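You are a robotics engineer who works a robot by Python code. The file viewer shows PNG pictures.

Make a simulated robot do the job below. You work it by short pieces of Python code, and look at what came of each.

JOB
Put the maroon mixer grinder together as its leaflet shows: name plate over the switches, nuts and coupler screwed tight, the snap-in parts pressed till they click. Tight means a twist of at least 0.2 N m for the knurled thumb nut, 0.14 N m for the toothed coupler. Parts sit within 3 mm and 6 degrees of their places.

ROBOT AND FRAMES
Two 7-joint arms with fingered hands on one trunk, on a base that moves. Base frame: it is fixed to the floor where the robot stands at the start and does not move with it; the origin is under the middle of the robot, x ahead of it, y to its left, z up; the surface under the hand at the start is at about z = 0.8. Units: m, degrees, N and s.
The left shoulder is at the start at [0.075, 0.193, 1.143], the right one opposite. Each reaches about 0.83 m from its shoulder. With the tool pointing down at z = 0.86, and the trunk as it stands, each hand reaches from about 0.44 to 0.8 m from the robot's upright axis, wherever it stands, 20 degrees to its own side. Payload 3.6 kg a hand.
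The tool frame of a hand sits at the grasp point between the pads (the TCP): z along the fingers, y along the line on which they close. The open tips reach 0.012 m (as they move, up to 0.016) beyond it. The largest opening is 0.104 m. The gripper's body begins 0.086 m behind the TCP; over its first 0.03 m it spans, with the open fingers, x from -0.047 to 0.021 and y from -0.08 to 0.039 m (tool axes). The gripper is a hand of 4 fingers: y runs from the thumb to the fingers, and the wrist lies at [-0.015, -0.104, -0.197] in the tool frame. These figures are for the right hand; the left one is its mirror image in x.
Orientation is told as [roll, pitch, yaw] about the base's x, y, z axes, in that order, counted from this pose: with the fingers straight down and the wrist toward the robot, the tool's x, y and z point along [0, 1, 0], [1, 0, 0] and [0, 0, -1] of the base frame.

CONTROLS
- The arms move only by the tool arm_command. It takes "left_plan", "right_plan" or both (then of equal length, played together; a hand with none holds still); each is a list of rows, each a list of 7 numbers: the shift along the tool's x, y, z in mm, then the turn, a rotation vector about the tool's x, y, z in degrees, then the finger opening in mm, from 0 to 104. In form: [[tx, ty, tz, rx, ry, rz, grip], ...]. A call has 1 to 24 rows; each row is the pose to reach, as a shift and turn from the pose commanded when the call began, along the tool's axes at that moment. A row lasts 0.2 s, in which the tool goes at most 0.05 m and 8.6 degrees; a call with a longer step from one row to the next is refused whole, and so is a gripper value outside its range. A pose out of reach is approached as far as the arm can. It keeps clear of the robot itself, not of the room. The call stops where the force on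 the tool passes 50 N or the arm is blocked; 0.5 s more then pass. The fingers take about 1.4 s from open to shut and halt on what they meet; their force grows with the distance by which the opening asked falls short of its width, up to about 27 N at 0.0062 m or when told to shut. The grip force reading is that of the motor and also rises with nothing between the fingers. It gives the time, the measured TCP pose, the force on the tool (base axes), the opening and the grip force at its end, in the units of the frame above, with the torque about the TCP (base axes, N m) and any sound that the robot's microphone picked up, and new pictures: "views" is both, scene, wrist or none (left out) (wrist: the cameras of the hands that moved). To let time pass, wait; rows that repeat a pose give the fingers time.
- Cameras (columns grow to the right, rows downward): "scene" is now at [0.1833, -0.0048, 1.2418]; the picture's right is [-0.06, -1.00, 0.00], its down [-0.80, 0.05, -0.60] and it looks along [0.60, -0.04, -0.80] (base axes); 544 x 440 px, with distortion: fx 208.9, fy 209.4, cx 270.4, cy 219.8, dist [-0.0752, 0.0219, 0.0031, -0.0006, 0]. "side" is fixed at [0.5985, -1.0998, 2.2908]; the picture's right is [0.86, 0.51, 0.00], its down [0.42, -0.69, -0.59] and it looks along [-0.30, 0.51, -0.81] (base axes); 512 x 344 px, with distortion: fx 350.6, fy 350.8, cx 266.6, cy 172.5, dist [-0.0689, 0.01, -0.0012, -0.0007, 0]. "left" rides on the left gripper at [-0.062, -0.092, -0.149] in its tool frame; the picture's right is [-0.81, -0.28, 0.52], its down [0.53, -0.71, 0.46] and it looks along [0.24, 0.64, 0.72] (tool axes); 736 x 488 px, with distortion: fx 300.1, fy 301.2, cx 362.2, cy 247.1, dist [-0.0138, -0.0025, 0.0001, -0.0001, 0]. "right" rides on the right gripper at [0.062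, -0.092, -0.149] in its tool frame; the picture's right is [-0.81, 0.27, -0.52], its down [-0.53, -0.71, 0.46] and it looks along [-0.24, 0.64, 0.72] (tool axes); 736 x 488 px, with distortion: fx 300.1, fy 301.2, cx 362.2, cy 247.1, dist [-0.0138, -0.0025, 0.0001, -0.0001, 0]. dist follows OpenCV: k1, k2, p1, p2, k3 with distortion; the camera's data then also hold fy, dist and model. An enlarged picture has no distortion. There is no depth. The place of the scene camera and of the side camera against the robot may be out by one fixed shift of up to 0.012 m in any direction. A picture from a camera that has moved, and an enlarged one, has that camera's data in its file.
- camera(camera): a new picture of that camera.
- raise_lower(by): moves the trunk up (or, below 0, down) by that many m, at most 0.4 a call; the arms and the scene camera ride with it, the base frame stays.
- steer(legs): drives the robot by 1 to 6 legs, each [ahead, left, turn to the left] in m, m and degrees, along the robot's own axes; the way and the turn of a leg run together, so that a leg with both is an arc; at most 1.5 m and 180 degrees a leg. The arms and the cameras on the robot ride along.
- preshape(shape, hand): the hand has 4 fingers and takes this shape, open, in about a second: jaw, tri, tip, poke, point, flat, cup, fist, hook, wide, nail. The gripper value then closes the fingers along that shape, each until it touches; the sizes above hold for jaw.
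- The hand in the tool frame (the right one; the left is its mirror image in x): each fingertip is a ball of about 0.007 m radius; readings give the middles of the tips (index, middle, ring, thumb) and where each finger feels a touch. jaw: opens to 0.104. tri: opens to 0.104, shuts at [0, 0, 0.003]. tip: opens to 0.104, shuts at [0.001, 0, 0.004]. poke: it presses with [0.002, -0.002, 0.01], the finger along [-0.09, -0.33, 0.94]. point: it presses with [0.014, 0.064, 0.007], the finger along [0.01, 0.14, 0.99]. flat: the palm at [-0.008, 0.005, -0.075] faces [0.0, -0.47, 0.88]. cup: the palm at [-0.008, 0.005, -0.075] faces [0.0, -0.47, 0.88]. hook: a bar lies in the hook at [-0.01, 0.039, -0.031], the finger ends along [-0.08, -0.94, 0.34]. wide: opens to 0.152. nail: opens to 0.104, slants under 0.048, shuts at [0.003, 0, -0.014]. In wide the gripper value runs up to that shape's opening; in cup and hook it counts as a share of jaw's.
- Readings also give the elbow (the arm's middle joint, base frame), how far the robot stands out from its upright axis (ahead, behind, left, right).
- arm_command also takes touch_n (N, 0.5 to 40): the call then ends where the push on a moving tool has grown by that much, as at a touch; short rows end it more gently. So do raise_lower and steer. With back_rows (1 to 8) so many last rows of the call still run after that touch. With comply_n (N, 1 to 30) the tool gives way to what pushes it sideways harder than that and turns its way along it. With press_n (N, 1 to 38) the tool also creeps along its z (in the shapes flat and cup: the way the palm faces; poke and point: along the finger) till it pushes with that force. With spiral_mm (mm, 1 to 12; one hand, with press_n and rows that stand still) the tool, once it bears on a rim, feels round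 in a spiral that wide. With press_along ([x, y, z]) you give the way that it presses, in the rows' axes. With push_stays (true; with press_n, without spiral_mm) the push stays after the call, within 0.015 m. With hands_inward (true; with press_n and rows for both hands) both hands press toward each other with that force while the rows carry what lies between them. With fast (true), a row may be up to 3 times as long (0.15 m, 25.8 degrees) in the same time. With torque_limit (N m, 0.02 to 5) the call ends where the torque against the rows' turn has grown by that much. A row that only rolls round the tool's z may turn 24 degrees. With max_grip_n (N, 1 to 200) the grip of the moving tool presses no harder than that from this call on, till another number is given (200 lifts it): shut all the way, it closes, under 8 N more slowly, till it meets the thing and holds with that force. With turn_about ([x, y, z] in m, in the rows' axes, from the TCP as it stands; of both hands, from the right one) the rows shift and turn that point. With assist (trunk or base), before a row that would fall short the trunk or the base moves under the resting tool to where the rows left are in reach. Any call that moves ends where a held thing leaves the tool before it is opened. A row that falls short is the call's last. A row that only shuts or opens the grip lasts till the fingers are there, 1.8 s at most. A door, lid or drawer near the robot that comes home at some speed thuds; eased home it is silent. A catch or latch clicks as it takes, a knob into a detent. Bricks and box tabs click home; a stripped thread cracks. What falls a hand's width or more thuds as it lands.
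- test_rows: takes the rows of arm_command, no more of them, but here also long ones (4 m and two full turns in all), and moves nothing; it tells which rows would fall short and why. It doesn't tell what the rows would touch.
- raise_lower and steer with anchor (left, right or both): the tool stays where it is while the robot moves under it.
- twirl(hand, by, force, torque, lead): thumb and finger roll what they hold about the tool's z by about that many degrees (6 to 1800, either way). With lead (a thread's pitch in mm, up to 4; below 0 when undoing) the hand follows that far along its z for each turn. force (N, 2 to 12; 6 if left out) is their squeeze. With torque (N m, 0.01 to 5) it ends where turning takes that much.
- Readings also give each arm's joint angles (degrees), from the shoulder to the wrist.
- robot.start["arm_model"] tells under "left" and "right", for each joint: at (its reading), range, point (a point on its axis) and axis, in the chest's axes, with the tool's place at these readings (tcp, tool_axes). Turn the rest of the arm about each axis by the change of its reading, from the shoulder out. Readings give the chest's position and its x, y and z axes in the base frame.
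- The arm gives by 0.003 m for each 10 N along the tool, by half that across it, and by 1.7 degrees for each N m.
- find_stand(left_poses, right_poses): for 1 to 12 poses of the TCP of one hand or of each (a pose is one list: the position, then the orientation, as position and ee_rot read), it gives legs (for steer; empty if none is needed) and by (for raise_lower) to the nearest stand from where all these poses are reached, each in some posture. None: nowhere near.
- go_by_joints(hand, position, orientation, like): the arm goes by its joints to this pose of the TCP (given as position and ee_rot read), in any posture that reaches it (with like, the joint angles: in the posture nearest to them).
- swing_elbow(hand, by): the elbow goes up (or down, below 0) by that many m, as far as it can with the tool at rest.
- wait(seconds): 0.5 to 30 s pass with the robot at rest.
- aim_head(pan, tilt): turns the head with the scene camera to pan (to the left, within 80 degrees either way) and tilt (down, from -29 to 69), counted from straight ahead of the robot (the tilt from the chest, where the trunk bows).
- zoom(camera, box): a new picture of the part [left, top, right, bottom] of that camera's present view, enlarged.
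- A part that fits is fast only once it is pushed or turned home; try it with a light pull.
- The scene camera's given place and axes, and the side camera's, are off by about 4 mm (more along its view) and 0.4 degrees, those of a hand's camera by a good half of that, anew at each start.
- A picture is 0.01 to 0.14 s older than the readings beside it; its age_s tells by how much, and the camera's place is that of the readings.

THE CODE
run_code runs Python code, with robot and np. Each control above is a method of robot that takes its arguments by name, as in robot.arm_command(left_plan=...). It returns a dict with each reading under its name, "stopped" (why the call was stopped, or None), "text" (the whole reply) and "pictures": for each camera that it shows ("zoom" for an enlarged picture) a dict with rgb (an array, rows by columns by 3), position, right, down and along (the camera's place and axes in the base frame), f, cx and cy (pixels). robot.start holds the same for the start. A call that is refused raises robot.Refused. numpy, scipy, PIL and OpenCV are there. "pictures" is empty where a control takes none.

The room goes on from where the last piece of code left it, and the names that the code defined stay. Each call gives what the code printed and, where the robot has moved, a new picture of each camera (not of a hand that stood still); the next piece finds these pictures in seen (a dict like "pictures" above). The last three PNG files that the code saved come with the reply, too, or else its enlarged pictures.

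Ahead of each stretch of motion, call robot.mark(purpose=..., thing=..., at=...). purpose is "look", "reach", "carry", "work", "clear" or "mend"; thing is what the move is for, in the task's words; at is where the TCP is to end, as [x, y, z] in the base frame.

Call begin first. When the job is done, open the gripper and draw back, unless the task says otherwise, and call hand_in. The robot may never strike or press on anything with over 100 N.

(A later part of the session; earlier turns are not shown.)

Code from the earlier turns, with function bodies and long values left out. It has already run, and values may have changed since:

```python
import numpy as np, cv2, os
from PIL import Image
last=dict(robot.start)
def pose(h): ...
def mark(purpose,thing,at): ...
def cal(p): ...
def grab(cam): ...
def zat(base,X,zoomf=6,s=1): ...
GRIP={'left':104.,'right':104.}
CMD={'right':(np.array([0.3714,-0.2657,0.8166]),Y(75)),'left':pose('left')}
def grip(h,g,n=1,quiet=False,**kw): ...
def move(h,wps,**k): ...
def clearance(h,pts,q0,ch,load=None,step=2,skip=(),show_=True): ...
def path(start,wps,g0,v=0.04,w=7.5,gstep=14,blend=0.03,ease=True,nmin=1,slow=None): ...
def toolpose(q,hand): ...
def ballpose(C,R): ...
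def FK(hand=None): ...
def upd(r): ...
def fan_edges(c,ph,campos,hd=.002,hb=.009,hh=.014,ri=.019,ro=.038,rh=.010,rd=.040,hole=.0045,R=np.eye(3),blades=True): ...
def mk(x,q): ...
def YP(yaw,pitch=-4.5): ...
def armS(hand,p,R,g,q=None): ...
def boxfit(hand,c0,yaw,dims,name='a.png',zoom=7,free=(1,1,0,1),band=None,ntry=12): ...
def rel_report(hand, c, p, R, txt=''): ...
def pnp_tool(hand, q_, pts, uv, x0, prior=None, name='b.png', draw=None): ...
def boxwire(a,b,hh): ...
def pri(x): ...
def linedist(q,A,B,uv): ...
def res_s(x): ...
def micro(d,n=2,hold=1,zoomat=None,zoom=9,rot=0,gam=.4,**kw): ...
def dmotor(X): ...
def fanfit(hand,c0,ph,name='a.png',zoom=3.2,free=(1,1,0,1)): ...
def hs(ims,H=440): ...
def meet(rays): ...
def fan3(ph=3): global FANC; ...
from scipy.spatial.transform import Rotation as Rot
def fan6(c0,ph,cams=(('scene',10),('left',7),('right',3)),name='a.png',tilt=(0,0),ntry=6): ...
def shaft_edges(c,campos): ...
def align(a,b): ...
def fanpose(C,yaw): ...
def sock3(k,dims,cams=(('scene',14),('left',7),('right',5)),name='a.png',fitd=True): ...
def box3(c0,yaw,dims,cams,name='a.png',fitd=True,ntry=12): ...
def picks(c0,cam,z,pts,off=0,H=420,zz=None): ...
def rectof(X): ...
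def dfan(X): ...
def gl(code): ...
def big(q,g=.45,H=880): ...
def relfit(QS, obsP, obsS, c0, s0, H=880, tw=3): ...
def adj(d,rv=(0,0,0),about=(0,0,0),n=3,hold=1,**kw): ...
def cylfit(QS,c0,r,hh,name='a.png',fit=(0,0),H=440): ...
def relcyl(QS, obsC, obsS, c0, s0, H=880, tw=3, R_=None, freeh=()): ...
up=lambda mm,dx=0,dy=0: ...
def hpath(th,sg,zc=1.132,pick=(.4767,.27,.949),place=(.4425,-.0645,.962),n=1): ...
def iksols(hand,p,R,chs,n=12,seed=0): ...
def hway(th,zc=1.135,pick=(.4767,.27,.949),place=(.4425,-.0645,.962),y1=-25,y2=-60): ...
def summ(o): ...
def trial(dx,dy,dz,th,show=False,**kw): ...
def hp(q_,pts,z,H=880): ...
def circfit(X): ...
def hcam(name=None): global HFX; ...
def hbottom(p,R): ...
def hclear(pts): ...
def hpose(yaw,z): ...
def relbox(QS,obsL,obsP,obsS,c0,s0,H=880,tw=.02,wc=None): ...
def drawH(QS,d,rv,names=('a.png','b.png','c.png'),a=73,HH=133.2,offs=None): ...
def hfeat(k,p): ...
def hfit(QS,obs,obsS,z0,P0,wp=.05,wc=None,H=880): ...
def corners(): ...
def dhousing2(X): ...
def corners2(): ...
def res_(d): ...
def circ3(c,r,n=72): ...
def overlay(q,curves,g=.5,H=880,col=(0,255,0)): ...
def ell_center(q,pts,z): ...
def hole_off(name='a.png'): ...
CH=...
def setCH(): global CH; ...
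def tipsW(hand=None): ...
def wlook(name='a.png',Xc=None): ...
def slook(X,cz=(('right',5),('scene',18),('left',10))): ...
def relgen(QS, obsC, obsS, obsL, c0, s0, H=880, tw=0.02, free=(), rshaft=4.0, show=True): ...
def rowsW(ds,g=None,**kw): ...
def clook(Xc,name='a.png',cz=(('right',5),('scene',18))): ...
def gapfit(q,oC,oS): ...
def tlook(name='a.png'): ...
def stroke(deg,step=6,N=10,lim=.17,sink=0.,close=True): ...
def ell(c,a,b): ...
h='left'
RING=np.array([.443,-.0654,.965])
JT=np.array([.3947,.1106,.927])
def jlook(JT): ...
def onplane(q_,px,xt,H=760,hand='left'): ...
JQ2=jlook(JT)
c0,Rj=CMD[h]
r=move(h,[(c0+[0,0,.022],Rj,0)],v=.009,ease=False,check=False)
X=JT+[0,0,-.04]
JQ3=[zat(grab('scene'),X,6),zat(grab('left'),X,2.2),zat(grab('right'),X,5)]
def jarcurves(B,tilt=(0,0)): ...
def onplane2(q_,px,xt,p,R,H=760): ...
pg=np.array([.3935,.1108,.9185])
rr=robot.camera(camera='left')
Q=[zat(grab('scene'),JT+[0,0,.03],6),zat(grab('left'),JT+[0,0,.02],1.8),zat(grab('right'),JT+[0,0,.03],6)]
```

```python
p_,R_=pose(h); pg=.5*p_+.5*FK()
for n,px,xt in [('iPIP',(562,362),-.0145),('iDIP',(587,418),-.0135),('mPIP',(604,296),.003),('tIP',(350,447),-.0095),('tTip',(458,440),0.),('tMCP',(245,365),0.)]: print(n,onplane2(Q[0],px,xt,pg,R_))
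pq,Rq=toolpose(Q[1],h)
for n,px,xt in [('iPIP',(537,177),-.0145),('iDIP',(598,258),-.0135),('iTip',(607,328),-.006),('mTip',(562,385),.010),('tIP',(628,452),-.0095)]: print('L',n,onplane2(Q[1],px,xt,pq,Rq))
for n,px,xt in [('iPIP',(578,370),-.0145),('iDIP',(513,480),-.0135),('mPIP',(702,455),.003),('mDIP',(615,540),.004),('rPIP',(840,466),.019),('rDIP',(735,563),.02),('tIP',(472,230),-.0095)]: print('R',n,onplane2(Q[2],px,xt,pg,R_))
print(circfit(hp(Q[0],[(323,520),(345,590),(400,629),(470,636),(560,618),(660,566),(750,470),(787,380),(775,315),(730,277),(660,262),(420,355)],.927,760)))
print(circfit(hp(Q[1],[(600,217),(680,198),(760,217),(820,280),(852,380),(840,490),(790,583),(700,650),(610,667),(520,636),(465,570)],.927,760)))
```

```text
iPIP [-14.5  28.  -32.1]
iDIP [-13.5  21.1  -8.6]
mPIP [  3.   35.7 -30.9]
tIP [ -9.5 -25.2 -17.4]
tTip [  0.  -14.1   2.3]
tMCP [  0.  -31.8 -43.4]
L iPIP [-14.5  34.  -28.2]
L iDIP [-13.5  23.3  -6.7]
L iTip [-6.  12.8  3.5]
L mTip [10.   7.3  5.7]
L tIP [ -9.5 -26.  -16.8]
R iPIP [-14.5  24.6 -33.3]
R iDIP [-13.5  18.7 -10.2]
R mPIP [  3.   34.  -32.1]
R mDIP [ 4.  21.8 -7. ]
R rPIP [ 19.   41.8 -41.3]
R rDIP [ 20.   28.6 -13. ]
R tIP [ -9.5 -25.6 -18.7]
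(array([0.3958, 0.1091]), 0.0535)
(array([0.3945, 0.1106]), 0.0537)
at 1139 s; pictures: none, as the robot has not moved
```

```python
JT=np.array([.3955,.1095,.927]); CMD[h]=(.5*FK()+.5*pose(h)[0],pose(h)[1]); q0=np.array(last['left_joint angles'])
PIN=np.array([0,0,.0035])
def jpose(top,yaw,pitch,depth=.032):
    R=YP(yaw,pitch); u=np.array([np.cos(np.radians(yaw)),np.sin(np.radians(yaw)),0])*np.sign(pitch)
    return np.array(top)+u*(.0532-depth*.041)-[0,0,depth]-R@PIN,R
JTP=np.array([RING[0],RING[1],.952+.1227])
for pitch,y1,y2 in [(22,-30,-30),(22,-30,-70),(22,-10,-50),(22,-150,-120),(-22,-45,-75),(-22,-55,-85),(-22,-130,-110)]:
    a,Ra=jpose(JT,y1,pitch); b,Rb=jpose(JTP,y2,pitch)
    wps=[(a+[0,0,.055],Ra,30),(a,Ra,30),(a+[0,0,.19],Ra,2),(b+[0,0,.04],Rb,2),(b,Rb,2)]
    print(pitch,y1,y2); o=clearance(h,path(CMD[h],wps,30),q0,CH,step=100,skip=('jar',)); k=len(path(CMD[h],wps[:2],30)); print('   at pick',np.round(o[k-2][0]),'wrist',np.round(o[k-2][3][5],3))
```

```text
22 -30 -30
0 [0.398 0.109 0.942] [  99   82 -102  101  118  -50  -65] e0 m43 elb [0.11 0.27 1.25] wall/elbow 37
19 [ 0.489 -0.092  1.046] [ 116   42 -100   99   88  -71   28] e0 m44 elb [0.29 0.15 1.29] housing/tip 67
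  min: wall/elbow@0 37, back/mcp@18 308, leaf/pip@7 159, housing/pip@7 33, table/pip@7 119, motor/tip@19 78, trunk/@17 206 | margin 37 err 0.1
   at pick [ 104.   66. -107.  101.   83.  -55.    7.] wrist [0.429 0.107 1.145]
22 -30 -70
0 [0.398 0.109 0.942] [  99   82 -102  101  119  -50  -65] e0 m43 elb [0.11 0.27 1.25] wall/elbow 37
20 [ 0.461 -0.115  1.046] [114  40 -98 101  97 -71 -10] e0 m43 elb [0.3  0.15 1.29] housing/tip 67
  min: wall/elbow@0 37, back/mcp@17 345, leaf/pip@7 160, housing/pip@7 33, table/pip@7 120, motor/tip@20 78, trunk/@18 206 | margin 37 err 0.0
   at pick [ 104.   66. -107.  101.   83.  -55.    7.] wrist [0.429 0.107 1.143]
22 -10 -50
0 [0.397 0.111 0.941] [  99   82 -102  101  119  -50  -66] e0 m43 elb [0.11 0.27 1.24] wall/elbow 36
22 [ 0.477 -0.106  1.046] [114  41 -98  99  92 -71   8] e0 m44 elb [0.3  0.15 1.29] housing/tip 67
  min: wall/elbow@0 36, back/mcp@21 321, leaf/pip@10 152, housing/pip@2 55, table/pip@10 118, motor/tip@22 78, trunk/@20 207 | margin 36 err 0.0
   at pick [ 103.   67. -108.  100.   77.  -55.   27.] wrist [0.428 0.119 1.137]
22 -150 -120
0 [0.391 0.11  0.941] [  98   82 -102  100  121  -53  -75] e0 m43 elb [0.11 0.27 1.24] wall/elbow 37
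24 [ 0.416 -0.111  1.046] [114  41 -97 107 106 -77 -56] e0 m37 elb [0.3  0.15 1.29] housing/tip 67
  min: wall/elbow@0 37, back/wrist@24 382, leaf/ringf@0 236, housing/ringf@8 34, table/pip@12 116, motor/tip@24 78, trunk/@22 194 | margin 18 err 0.0
   at pick [ 100.   71. -106.  114.   93.  -75. -109.] wrist [0.377 0.081 1.135]
-22 -45 -75
0 [0.389 0.115 0.942] [  97   85 -102  101  125  -49  -74] e0 m39 elb [0.1  0.27 1.25] wall/elbow 33
17 [ 0.429 -0.014  1.046] [ 106   77 -102  106  145  -46  -77] e0 m19 elb [0.14 0.26 1.25] wall/elbow 43
  min: wall/elbow@13 28, back/mcp@16 394, leaf/tip@0 237, housing/pip@0 64, table/thenar@6 128, motor/tip@17 77, trunk/@10 217 | margin 0 err 0.1
   at pick [ 123.  100. -142.  102.  164.  -32. -107.] wrist [0.248 0.278 1.06 ]
-22 -55 -85
0 [0.389 0.117 0.943] [  97   85 -102  100  127  -49  -76] e0 m37 elb [0.1  0.27 1.25] wall/elbow 33
16 [ 0.438 -0.012  1.046] [ 120   69 -119   96  157  -55  -91] e0 m7 elb [0.18 0.25 1.28] wall/elbow 59
  min: wall/fore@6 16, back/mcp@15 382, leaf/tip@0 237, housing/pip@0 66, table/thenar@5 128, motor/tip@16 77, trunk/@9 217 | margin 0 err 6.5
   at pick [ 129.   95. -147.   94.  164.  -43. -110.] wrist [0.276 0.299 1.067]
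-22 -130 -110
0 [0.396 0.114 0.942] [  97   81 -101   96  126  -55  -79] e0 m38 elb [0.12 0.27 1.24] wall/elbow 38
21 [ 0.461 -0.015  1.046] [ 117   50 -121   70  164  -83 -109] e0 m0 elb [0.26 0.19 1.28] housing/tip 68
  min: wall/elbow@0 38, back/wrist@16 276, leaf/flange@10 155, housing/pip@0 61, table/thenar@10 128, motor/tip@21 77, trunk/@15 210 | margin 0 err 20.7
   at pick [  94.   36. -135.   20.  164. -115. -154.] wrist [0.532 0.26  1.071]
at 1139 s; pictures: none, as the robot has not moved
```

```python
Pa,Ra=jpose(JT,-30,22); print(Pa); GRIP[h]=12; c0,R0_=CMD[h]
mark('mend','jar',Pa)
r=move(h,[(c0+[.008,-.005,.018],YP(-62,5),30),(Pa+[0,0,.062],Ra,90)],blend=.015,gstep=14)
r=upd(robot.preshape(shape='tri',hand='left')); GRIP[h]=104
r=move(h,[(Pa+[0,0,.047],Ra,40)],gstep=18,hold=1); print(r['left_fingertips'],FK())
JQ2=jlook(JT)
```

```text
[0.4416 0.0829 0.8982]
t=1140.8 stop=None pos=[0.4414, 0.0822, 0.9611] rot=[0.2, 21.9, -30.2] F=[0.8, -0.3, -0.5] T=[0.02, -0.01, 0.01] w=0.085 g=0.0
   q=[108.3, 68.3, -105.0, 103.7, 84.8, -60.9, 6.1] elbow=[0.1828, 0.2446, 1.2544]
   > left joints allow a turn about the tool's z of: [150.0, -180.0]
   meas-cmd [-0.2 -0.7  0.9]
t=1143.6 stop=None pos=[0.4418, 0.0811, 0.9456] rot=[-0.2, 21.9, -30.2] F=[-0.6, -0.7, 0.7] T=[0.03, -0.01, -0.02] w=0.041 g=0.0
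   q=[106.2, 67.8, -105.4, 102.7, 84.1, -58.7, 6.1] elbow=[0.1877, 0.2451, 1.2489]
   > left joints allow a turn about the tool's z of: [150.0, -180.0]
   meas-cmd [ 0.2 -1.8  0.4]
[[-0.0073, 0.0272, 0.0039], [0.0095, 0.0273, 0.0041], [0.0252, -0.007, -0.0564], [0.0, -0.0281, 0.0027]] [0.4408 0.0832 0.9468]
[[0.4587 0.0628 0.9319]
 [0.4671 0.0773 0.9316]
 [0.4671 0.0958 1.0005]
 [0.4184 0.0947 0.9536]]
at 1144 s; pictures: scene, left, side, a.png, b.png, c.png
```

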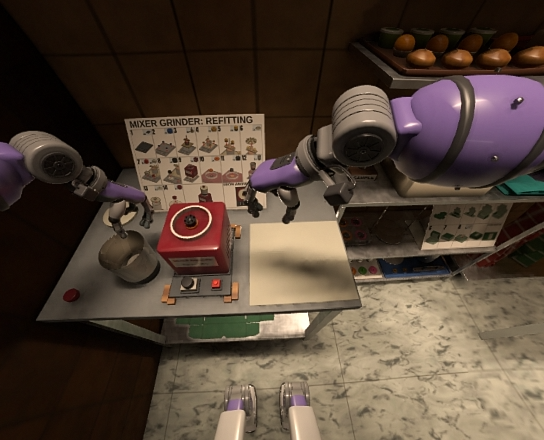

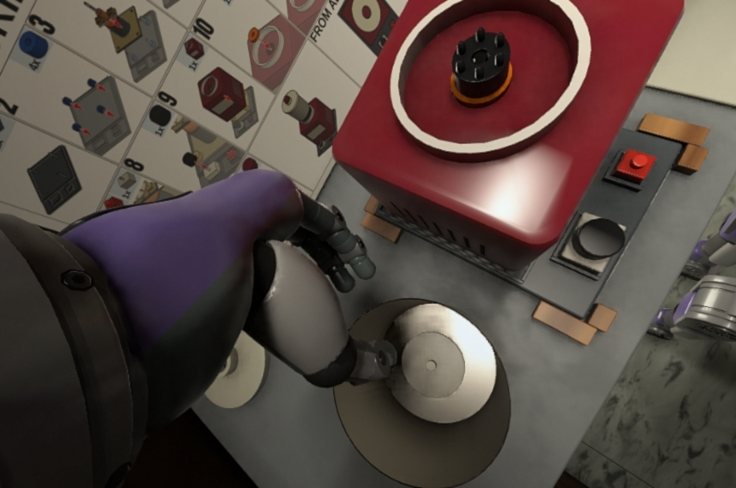

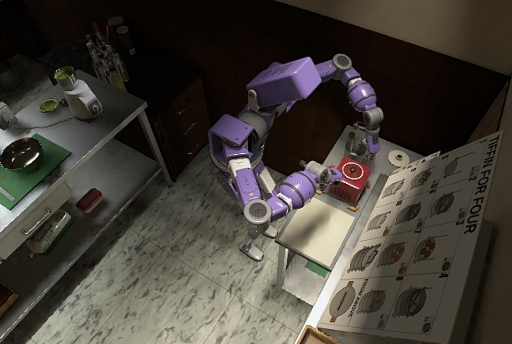

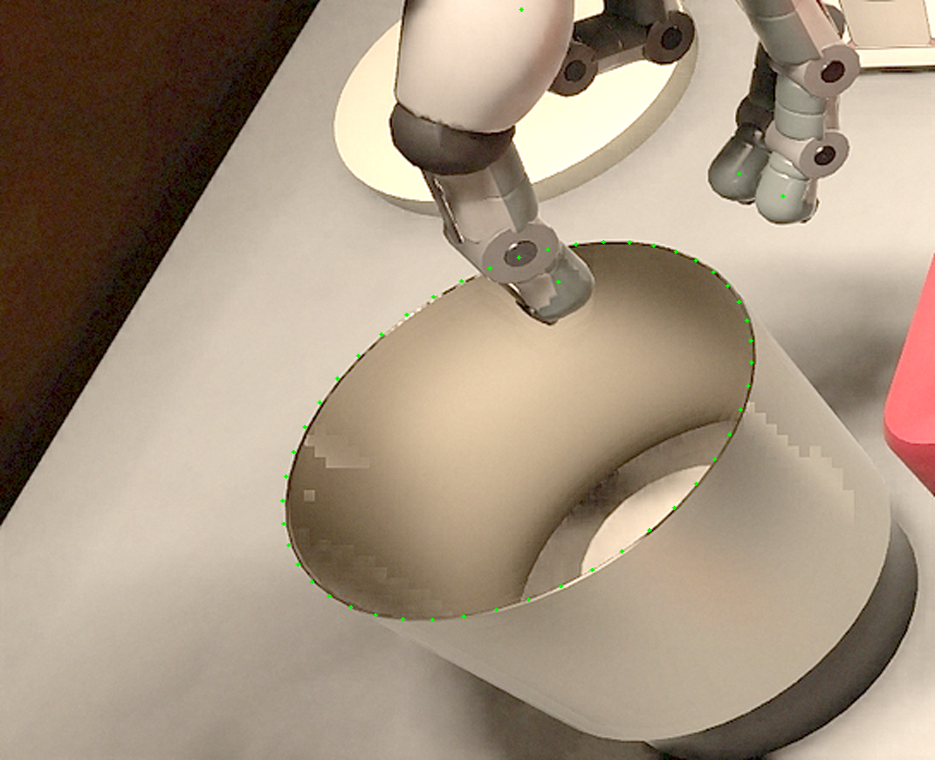

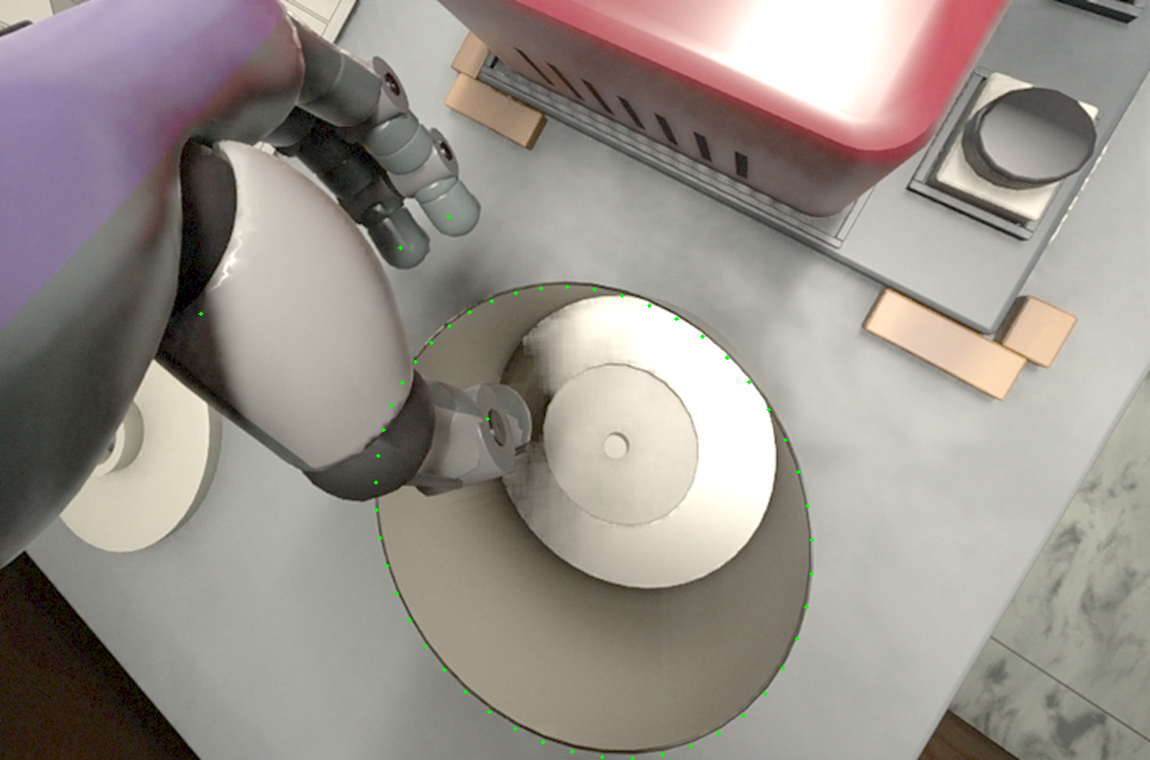

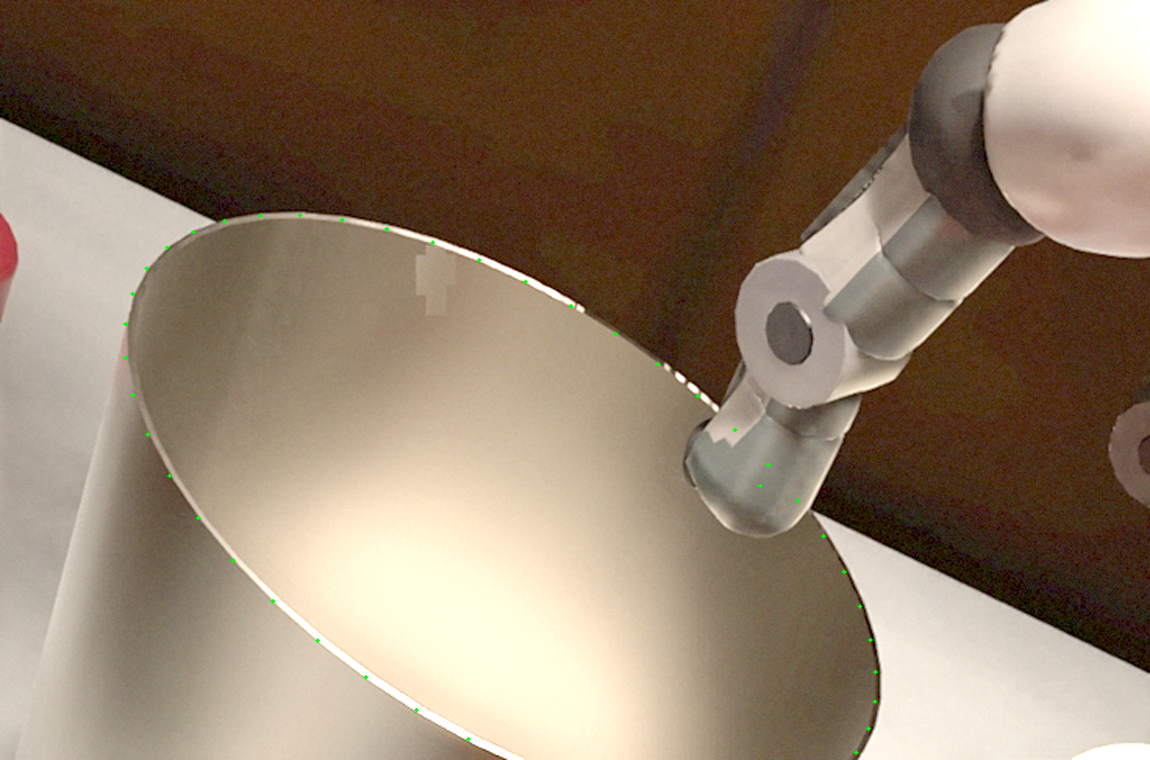

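```python
mark('reach','jar',Pa)
r=move(h,[(Pa+[0,0,.012],Ra,24),(Pa,Ra,14)],v=.015,gstep=8,hold=0); print(r['left_fingertips'])
r=grip(h,0,max_grip_n=18); print(r.get('left_touch'),FK())
JQ2=jlook(JT)
```

```text
t=1145.3 stop=None pos=[0.4409, 0.0815, 0.8976] rot=[-0.2, 21.9, -30.2] F=[-0.4, 0.5, -0.9] T=[0.0, 0.02, -0.02] w=0.0186 g=0.1
   q=[100.2, 65.5, -106.4, 99.2, 81.0, -52.5, 6.3] elbow=[0.1975, 0.2367, 1.2342]
   > left joints allow a turn about the tool's z of: [110.0, -190.0]
   meas-cmd [-0.7 -1.4 -0.6]
[[-0.0083, 0.0147, 0.0044], [0.0094, 0.0145, 0.0033], [0.0246, -0.0067, -0.0545], [0.0003, -0.0153, 0.0022]]
t=1146.8 stop=None pos=[0.4413, 0.0813, 0.8975] rot=[-0.2, 21.6, -30.1] F=[0.3, -0.7, 0.5] T=[-0.11, -0.13, 0.01] w=0.0009 g=18.3
   q=[100.1, 65.7, -106.4, 99.4, 81.0, -52.1, 6.3] elbow=[0.1958, 0.239, 1.2327]
   > left_touch: [[-0.0074, 0.0015, 0.0054], [0.0079, 0.0023, 0.0071], -, [-0.0002, -0.0038, 0.0008]]
   > left joints allow a turn about the tool's z of: [110.0, -190.0]
   tips [[-0.0083, 0.005, 0.0031], [0.0077, 0.0063, 0.0028], [0.025, -0.0069, -0.0605], [0.0007, -0.0075, 0.0021]]
[[-0.0074, 0.0015, 0.0054], [0.0079, 0.0023, 0.0071], None, [-0.0002, -0.0038, 0.0008]] [0.4408 0.083  0.8994]
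[[0.4402 0.0723 0.8928]
 [0.4493 0.0855 0.8926]
 [0.4676 0.0952 0.9562]
 [0.4349 0.0858 0.8983]]
at 1147 s; pictures: scene, left, side, a.png, b.png, c.png
```

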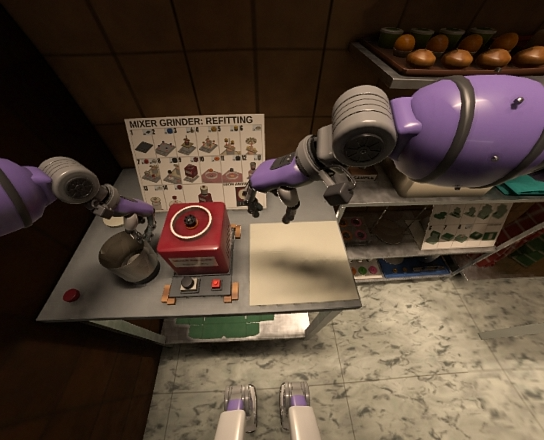

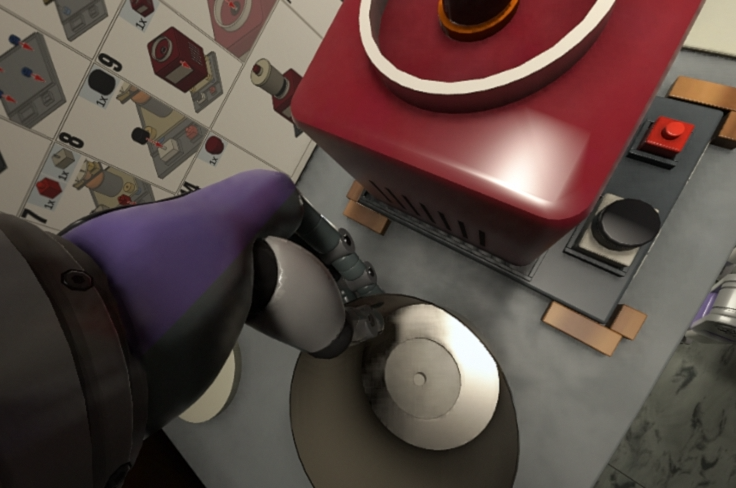

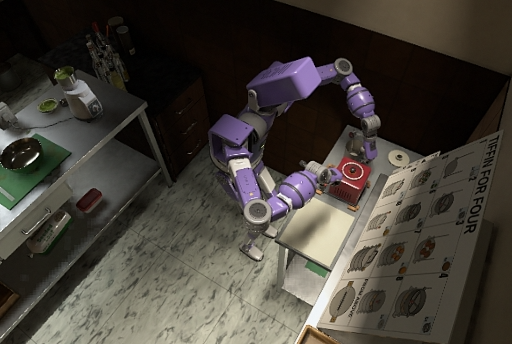

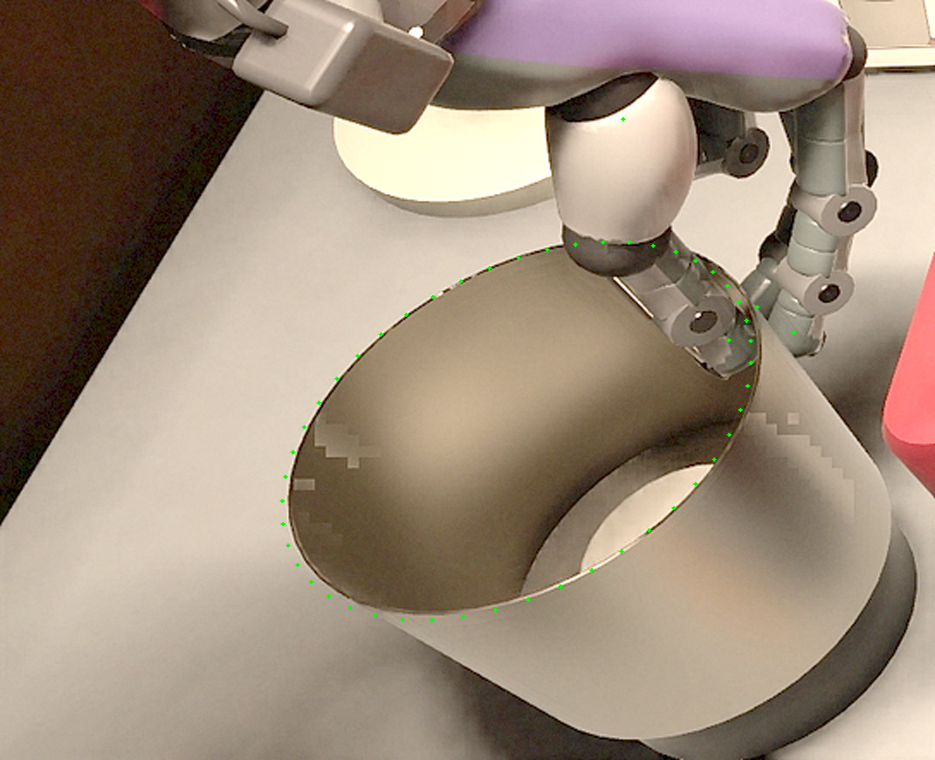

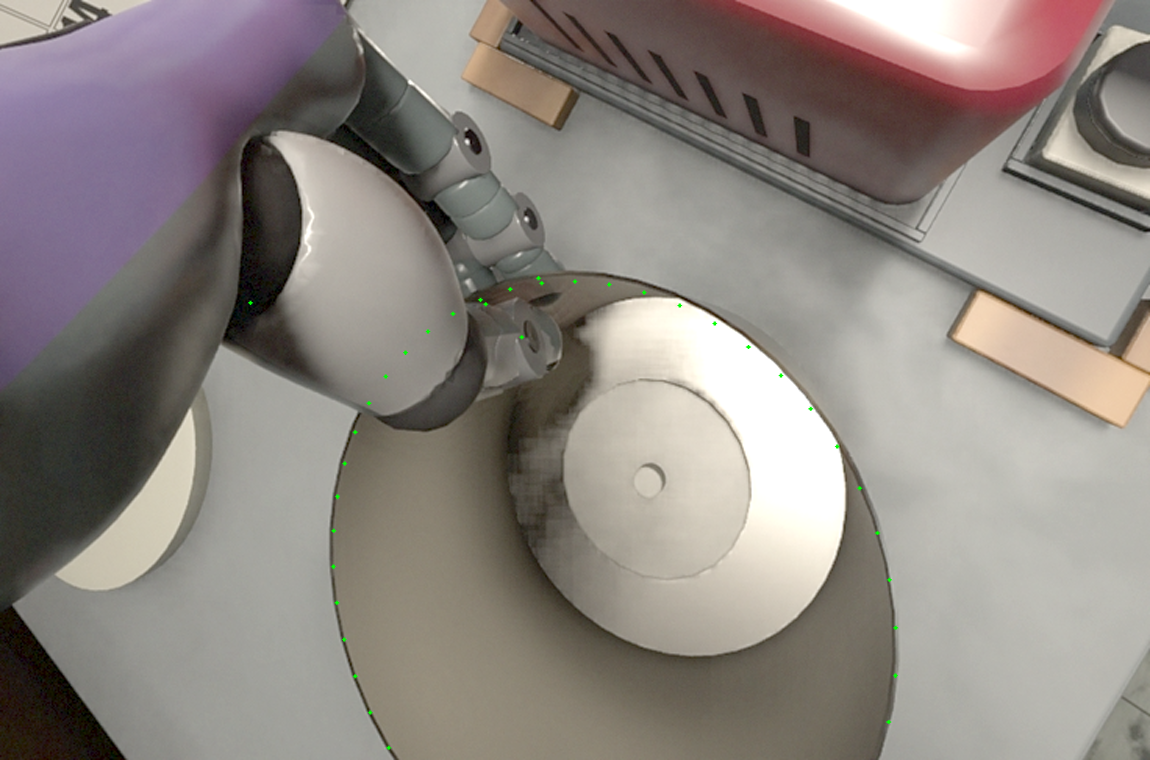

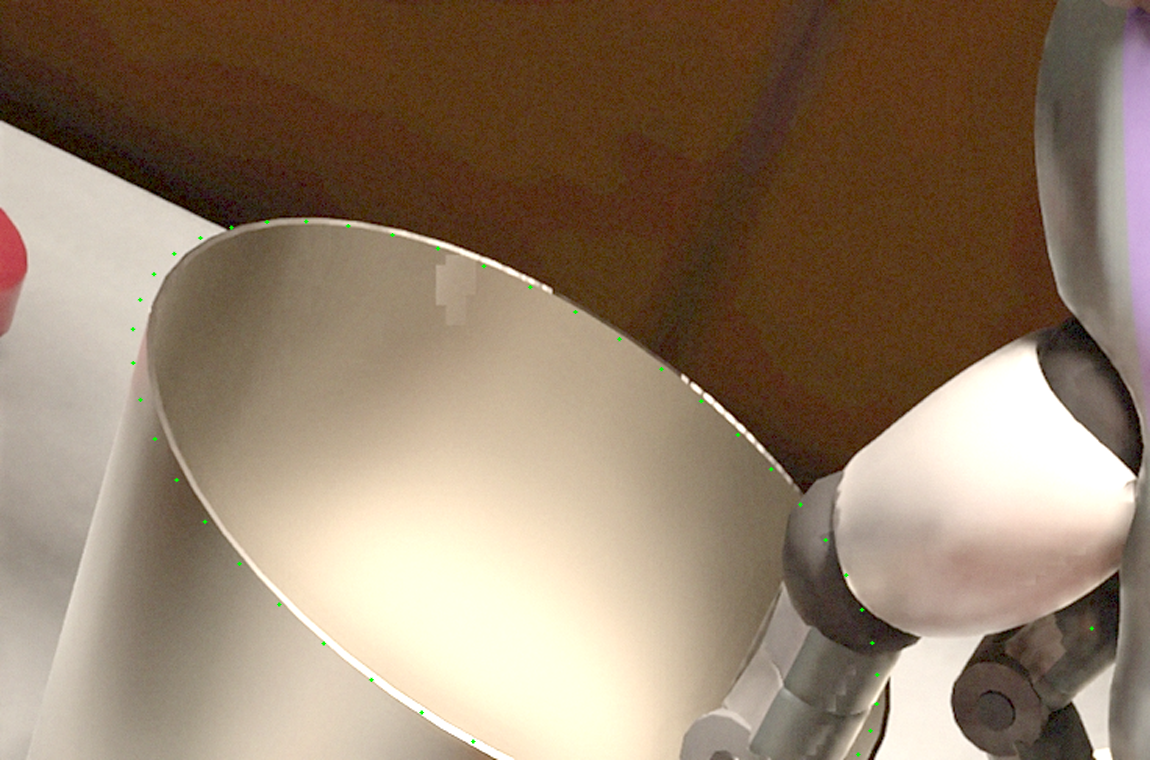

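```python
mark('carry','jar',jpose(JTP,-30,22)[0])
c0,Ra_=CMD[h]
r=move(h,[(c0+[0,0,.026],Ra_,0)],v=.009,ease=False,check=False,hold=1); print(r['left_fingertips'],r.get('left_mean force'))
X=JT+[0,0,-.04]
JQ3=[zat(grab('scene'),X,6),zat(grab('side'),X,14),zat(grab('right'),X,5)]
for q,n in zip(JQ3,'abc'): Image.fromarray(overlay(q,jarcurves(np.array([.3955,.1095,.8045+.025])),.5)).save(n+'.png')
```

```text
t=1148.1 stop=None pos=[0.4417, 0.082, 0.924] rot=[-0.2, 22.2, -30.1] F=[-0.2, 0.2, -2.1] T=[-0.1, -0.08, 0.01] w=0.0004 g=17.5
   q=[102.6, 66.9, -104.7, 101.2, 82.4, -56.5, 6.2] elbow=[0.1914, 0.2402, 1.2422]
   > left_touch: [[-0.0073, 0.0014, 0.005], [0.0069, 0.0013, 0.0054], -, [0.0, -0.003, 0.0016]]
   > left joints allow a turn about the tool's z of: [120.0, -180.0]
   meas-cmd [ 0.3 -0.6 -0.1]
[[-0.0083, 0.005, 0.0031], [0.0077, 0.0063, 0.0028], [0.0249, -0.0047, -0.0638], [0.0007, -0.0075, 0.0021]] None
at 1148 s; pictures: scene, left, side, a.png, b.png, c.png
```

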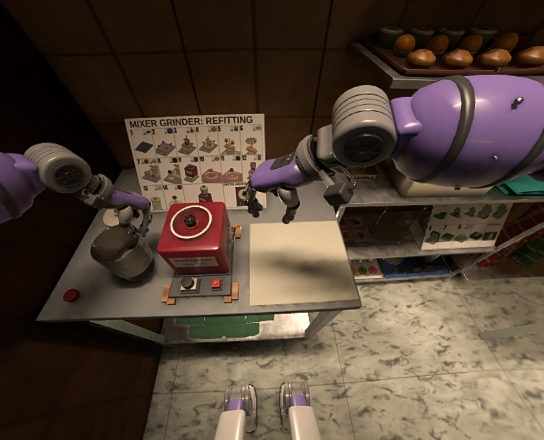

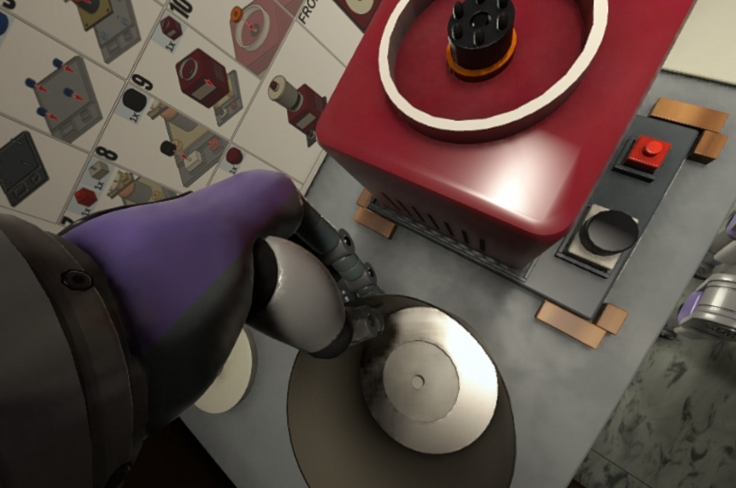

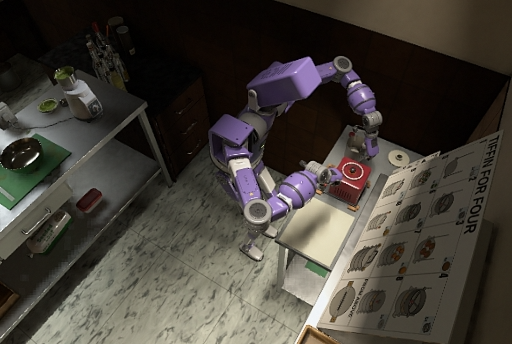

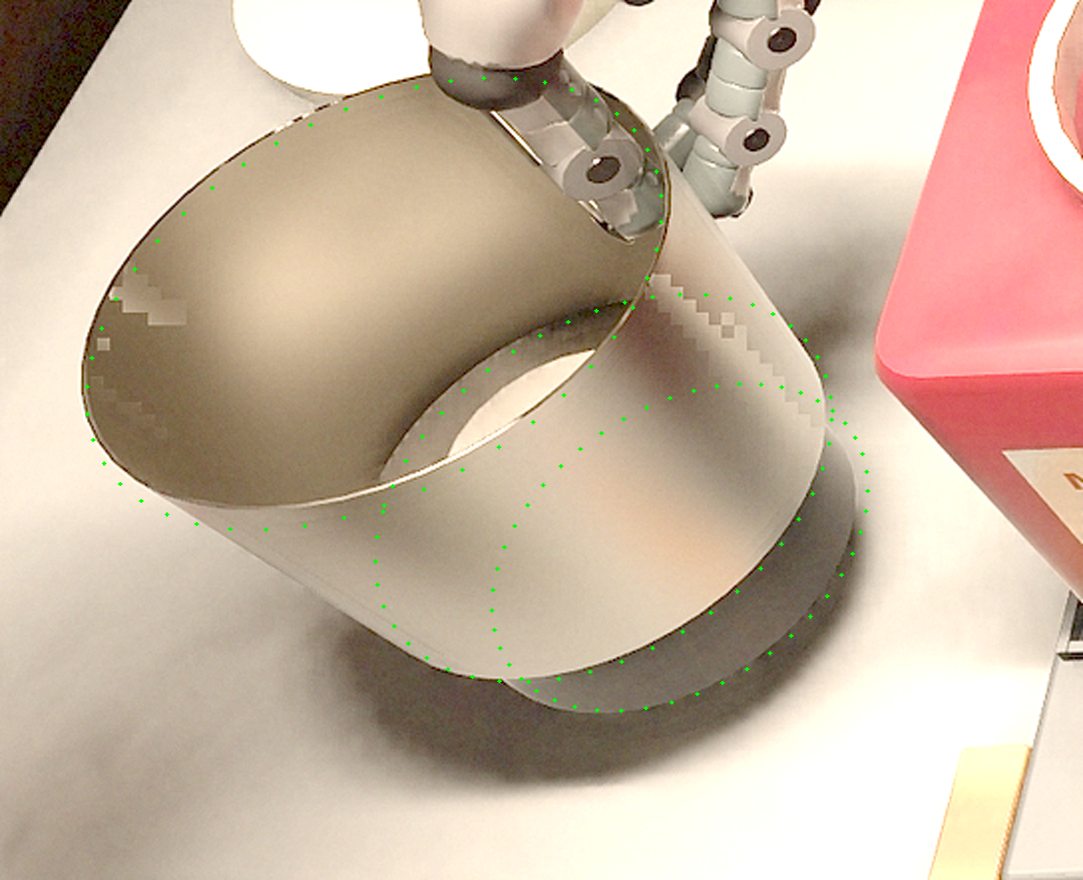

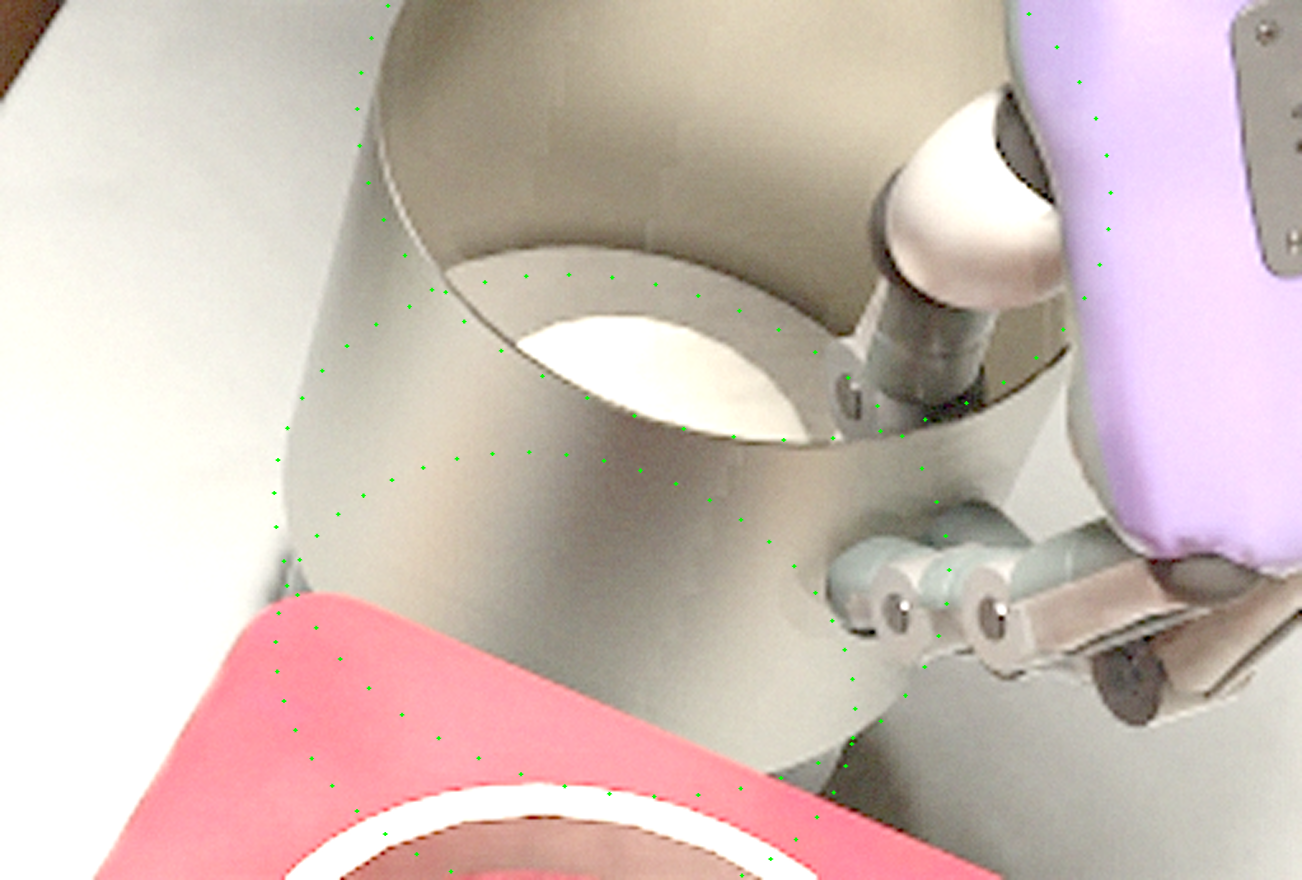

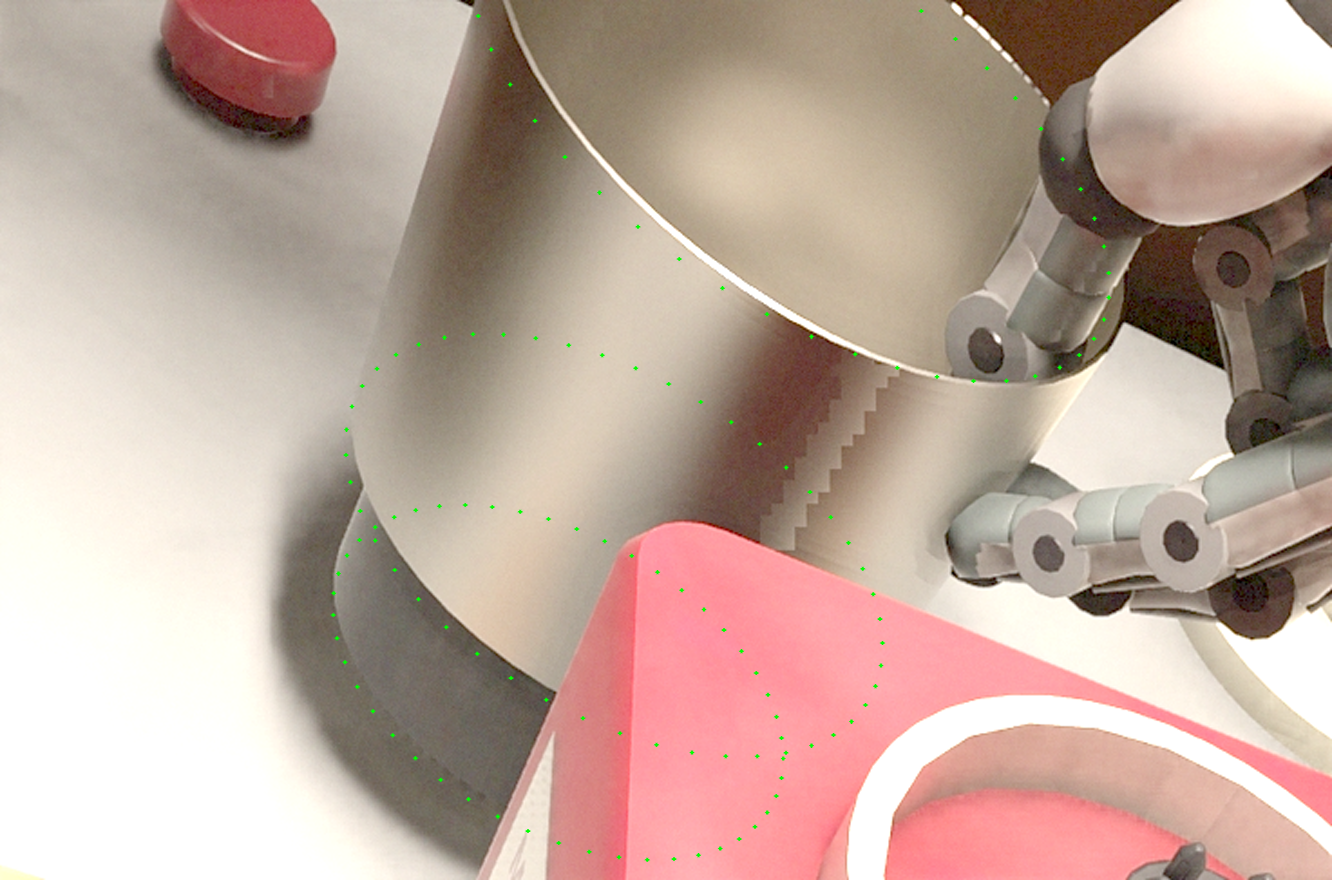

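```python
c0,Ra_=CMD[h]; Pb=np.array([.4889,-.0935,1.0755])
wps=[(np.array([c0[0]+.004,c0[1]-.01,1.088]),Ra_,0),(Pb+[-.002,.008,.012],Ra_,0),(Pb,Ra_,0)]
r=move(h,wps,v=.032,blend=.04,ease=2,check=False,slow=[1,1,.4],hold=1); print(r['left_fingertips'],FK())
def ringlook(X=None,zs=(8,5,18)):
    X=RING+[0,0,.022] if X is None else X
    Q=[zat(grab(c),X,z) for c,z in zip(('scene','right','side'),zs)]
    for q,n in zip(Q,'abc'): Image.fromarray(big(q,.5)).save(n+'.png')
    return Q
JQ3=ringlook()
```

```text
t=1151.3 stop=None pos=[0.4901, -0.0927, 1.0754] rot=[-0.2, 22.2, -30.1] F=[0.3, -0.8, -2.9] T=[-0.07, -0.14, 0.05] w=0.0003 g=18.0
   q=[117.7, 42.0, -97.7, 98.1, 90.8, -74.6, 26.4] elbow=[0.292, 0.1521, 1.3057]
   > left_touch: [[-0.0066, 0.0015, 0.0052], [0.0062, 0.0014, 0.0075], -, [-0.0015, -0.0027, 0.001]]
   > left joints allow a turn about the tool's z of: [100.0, -140.0]
   meas-cmd [ 1.2  0.8 -0.1]
[[-0.0067, 0.0049, 0.0045], [0.0077, 0.0063, 0.0028], [0.0249, -0.0042, -0.0655], [-0.0013, -0.008, 0.0034]] [ 0.4901 -0.091   1.0744]
at 1151 s; pictures: scene, left, side, a.png, b.png, c.png
```

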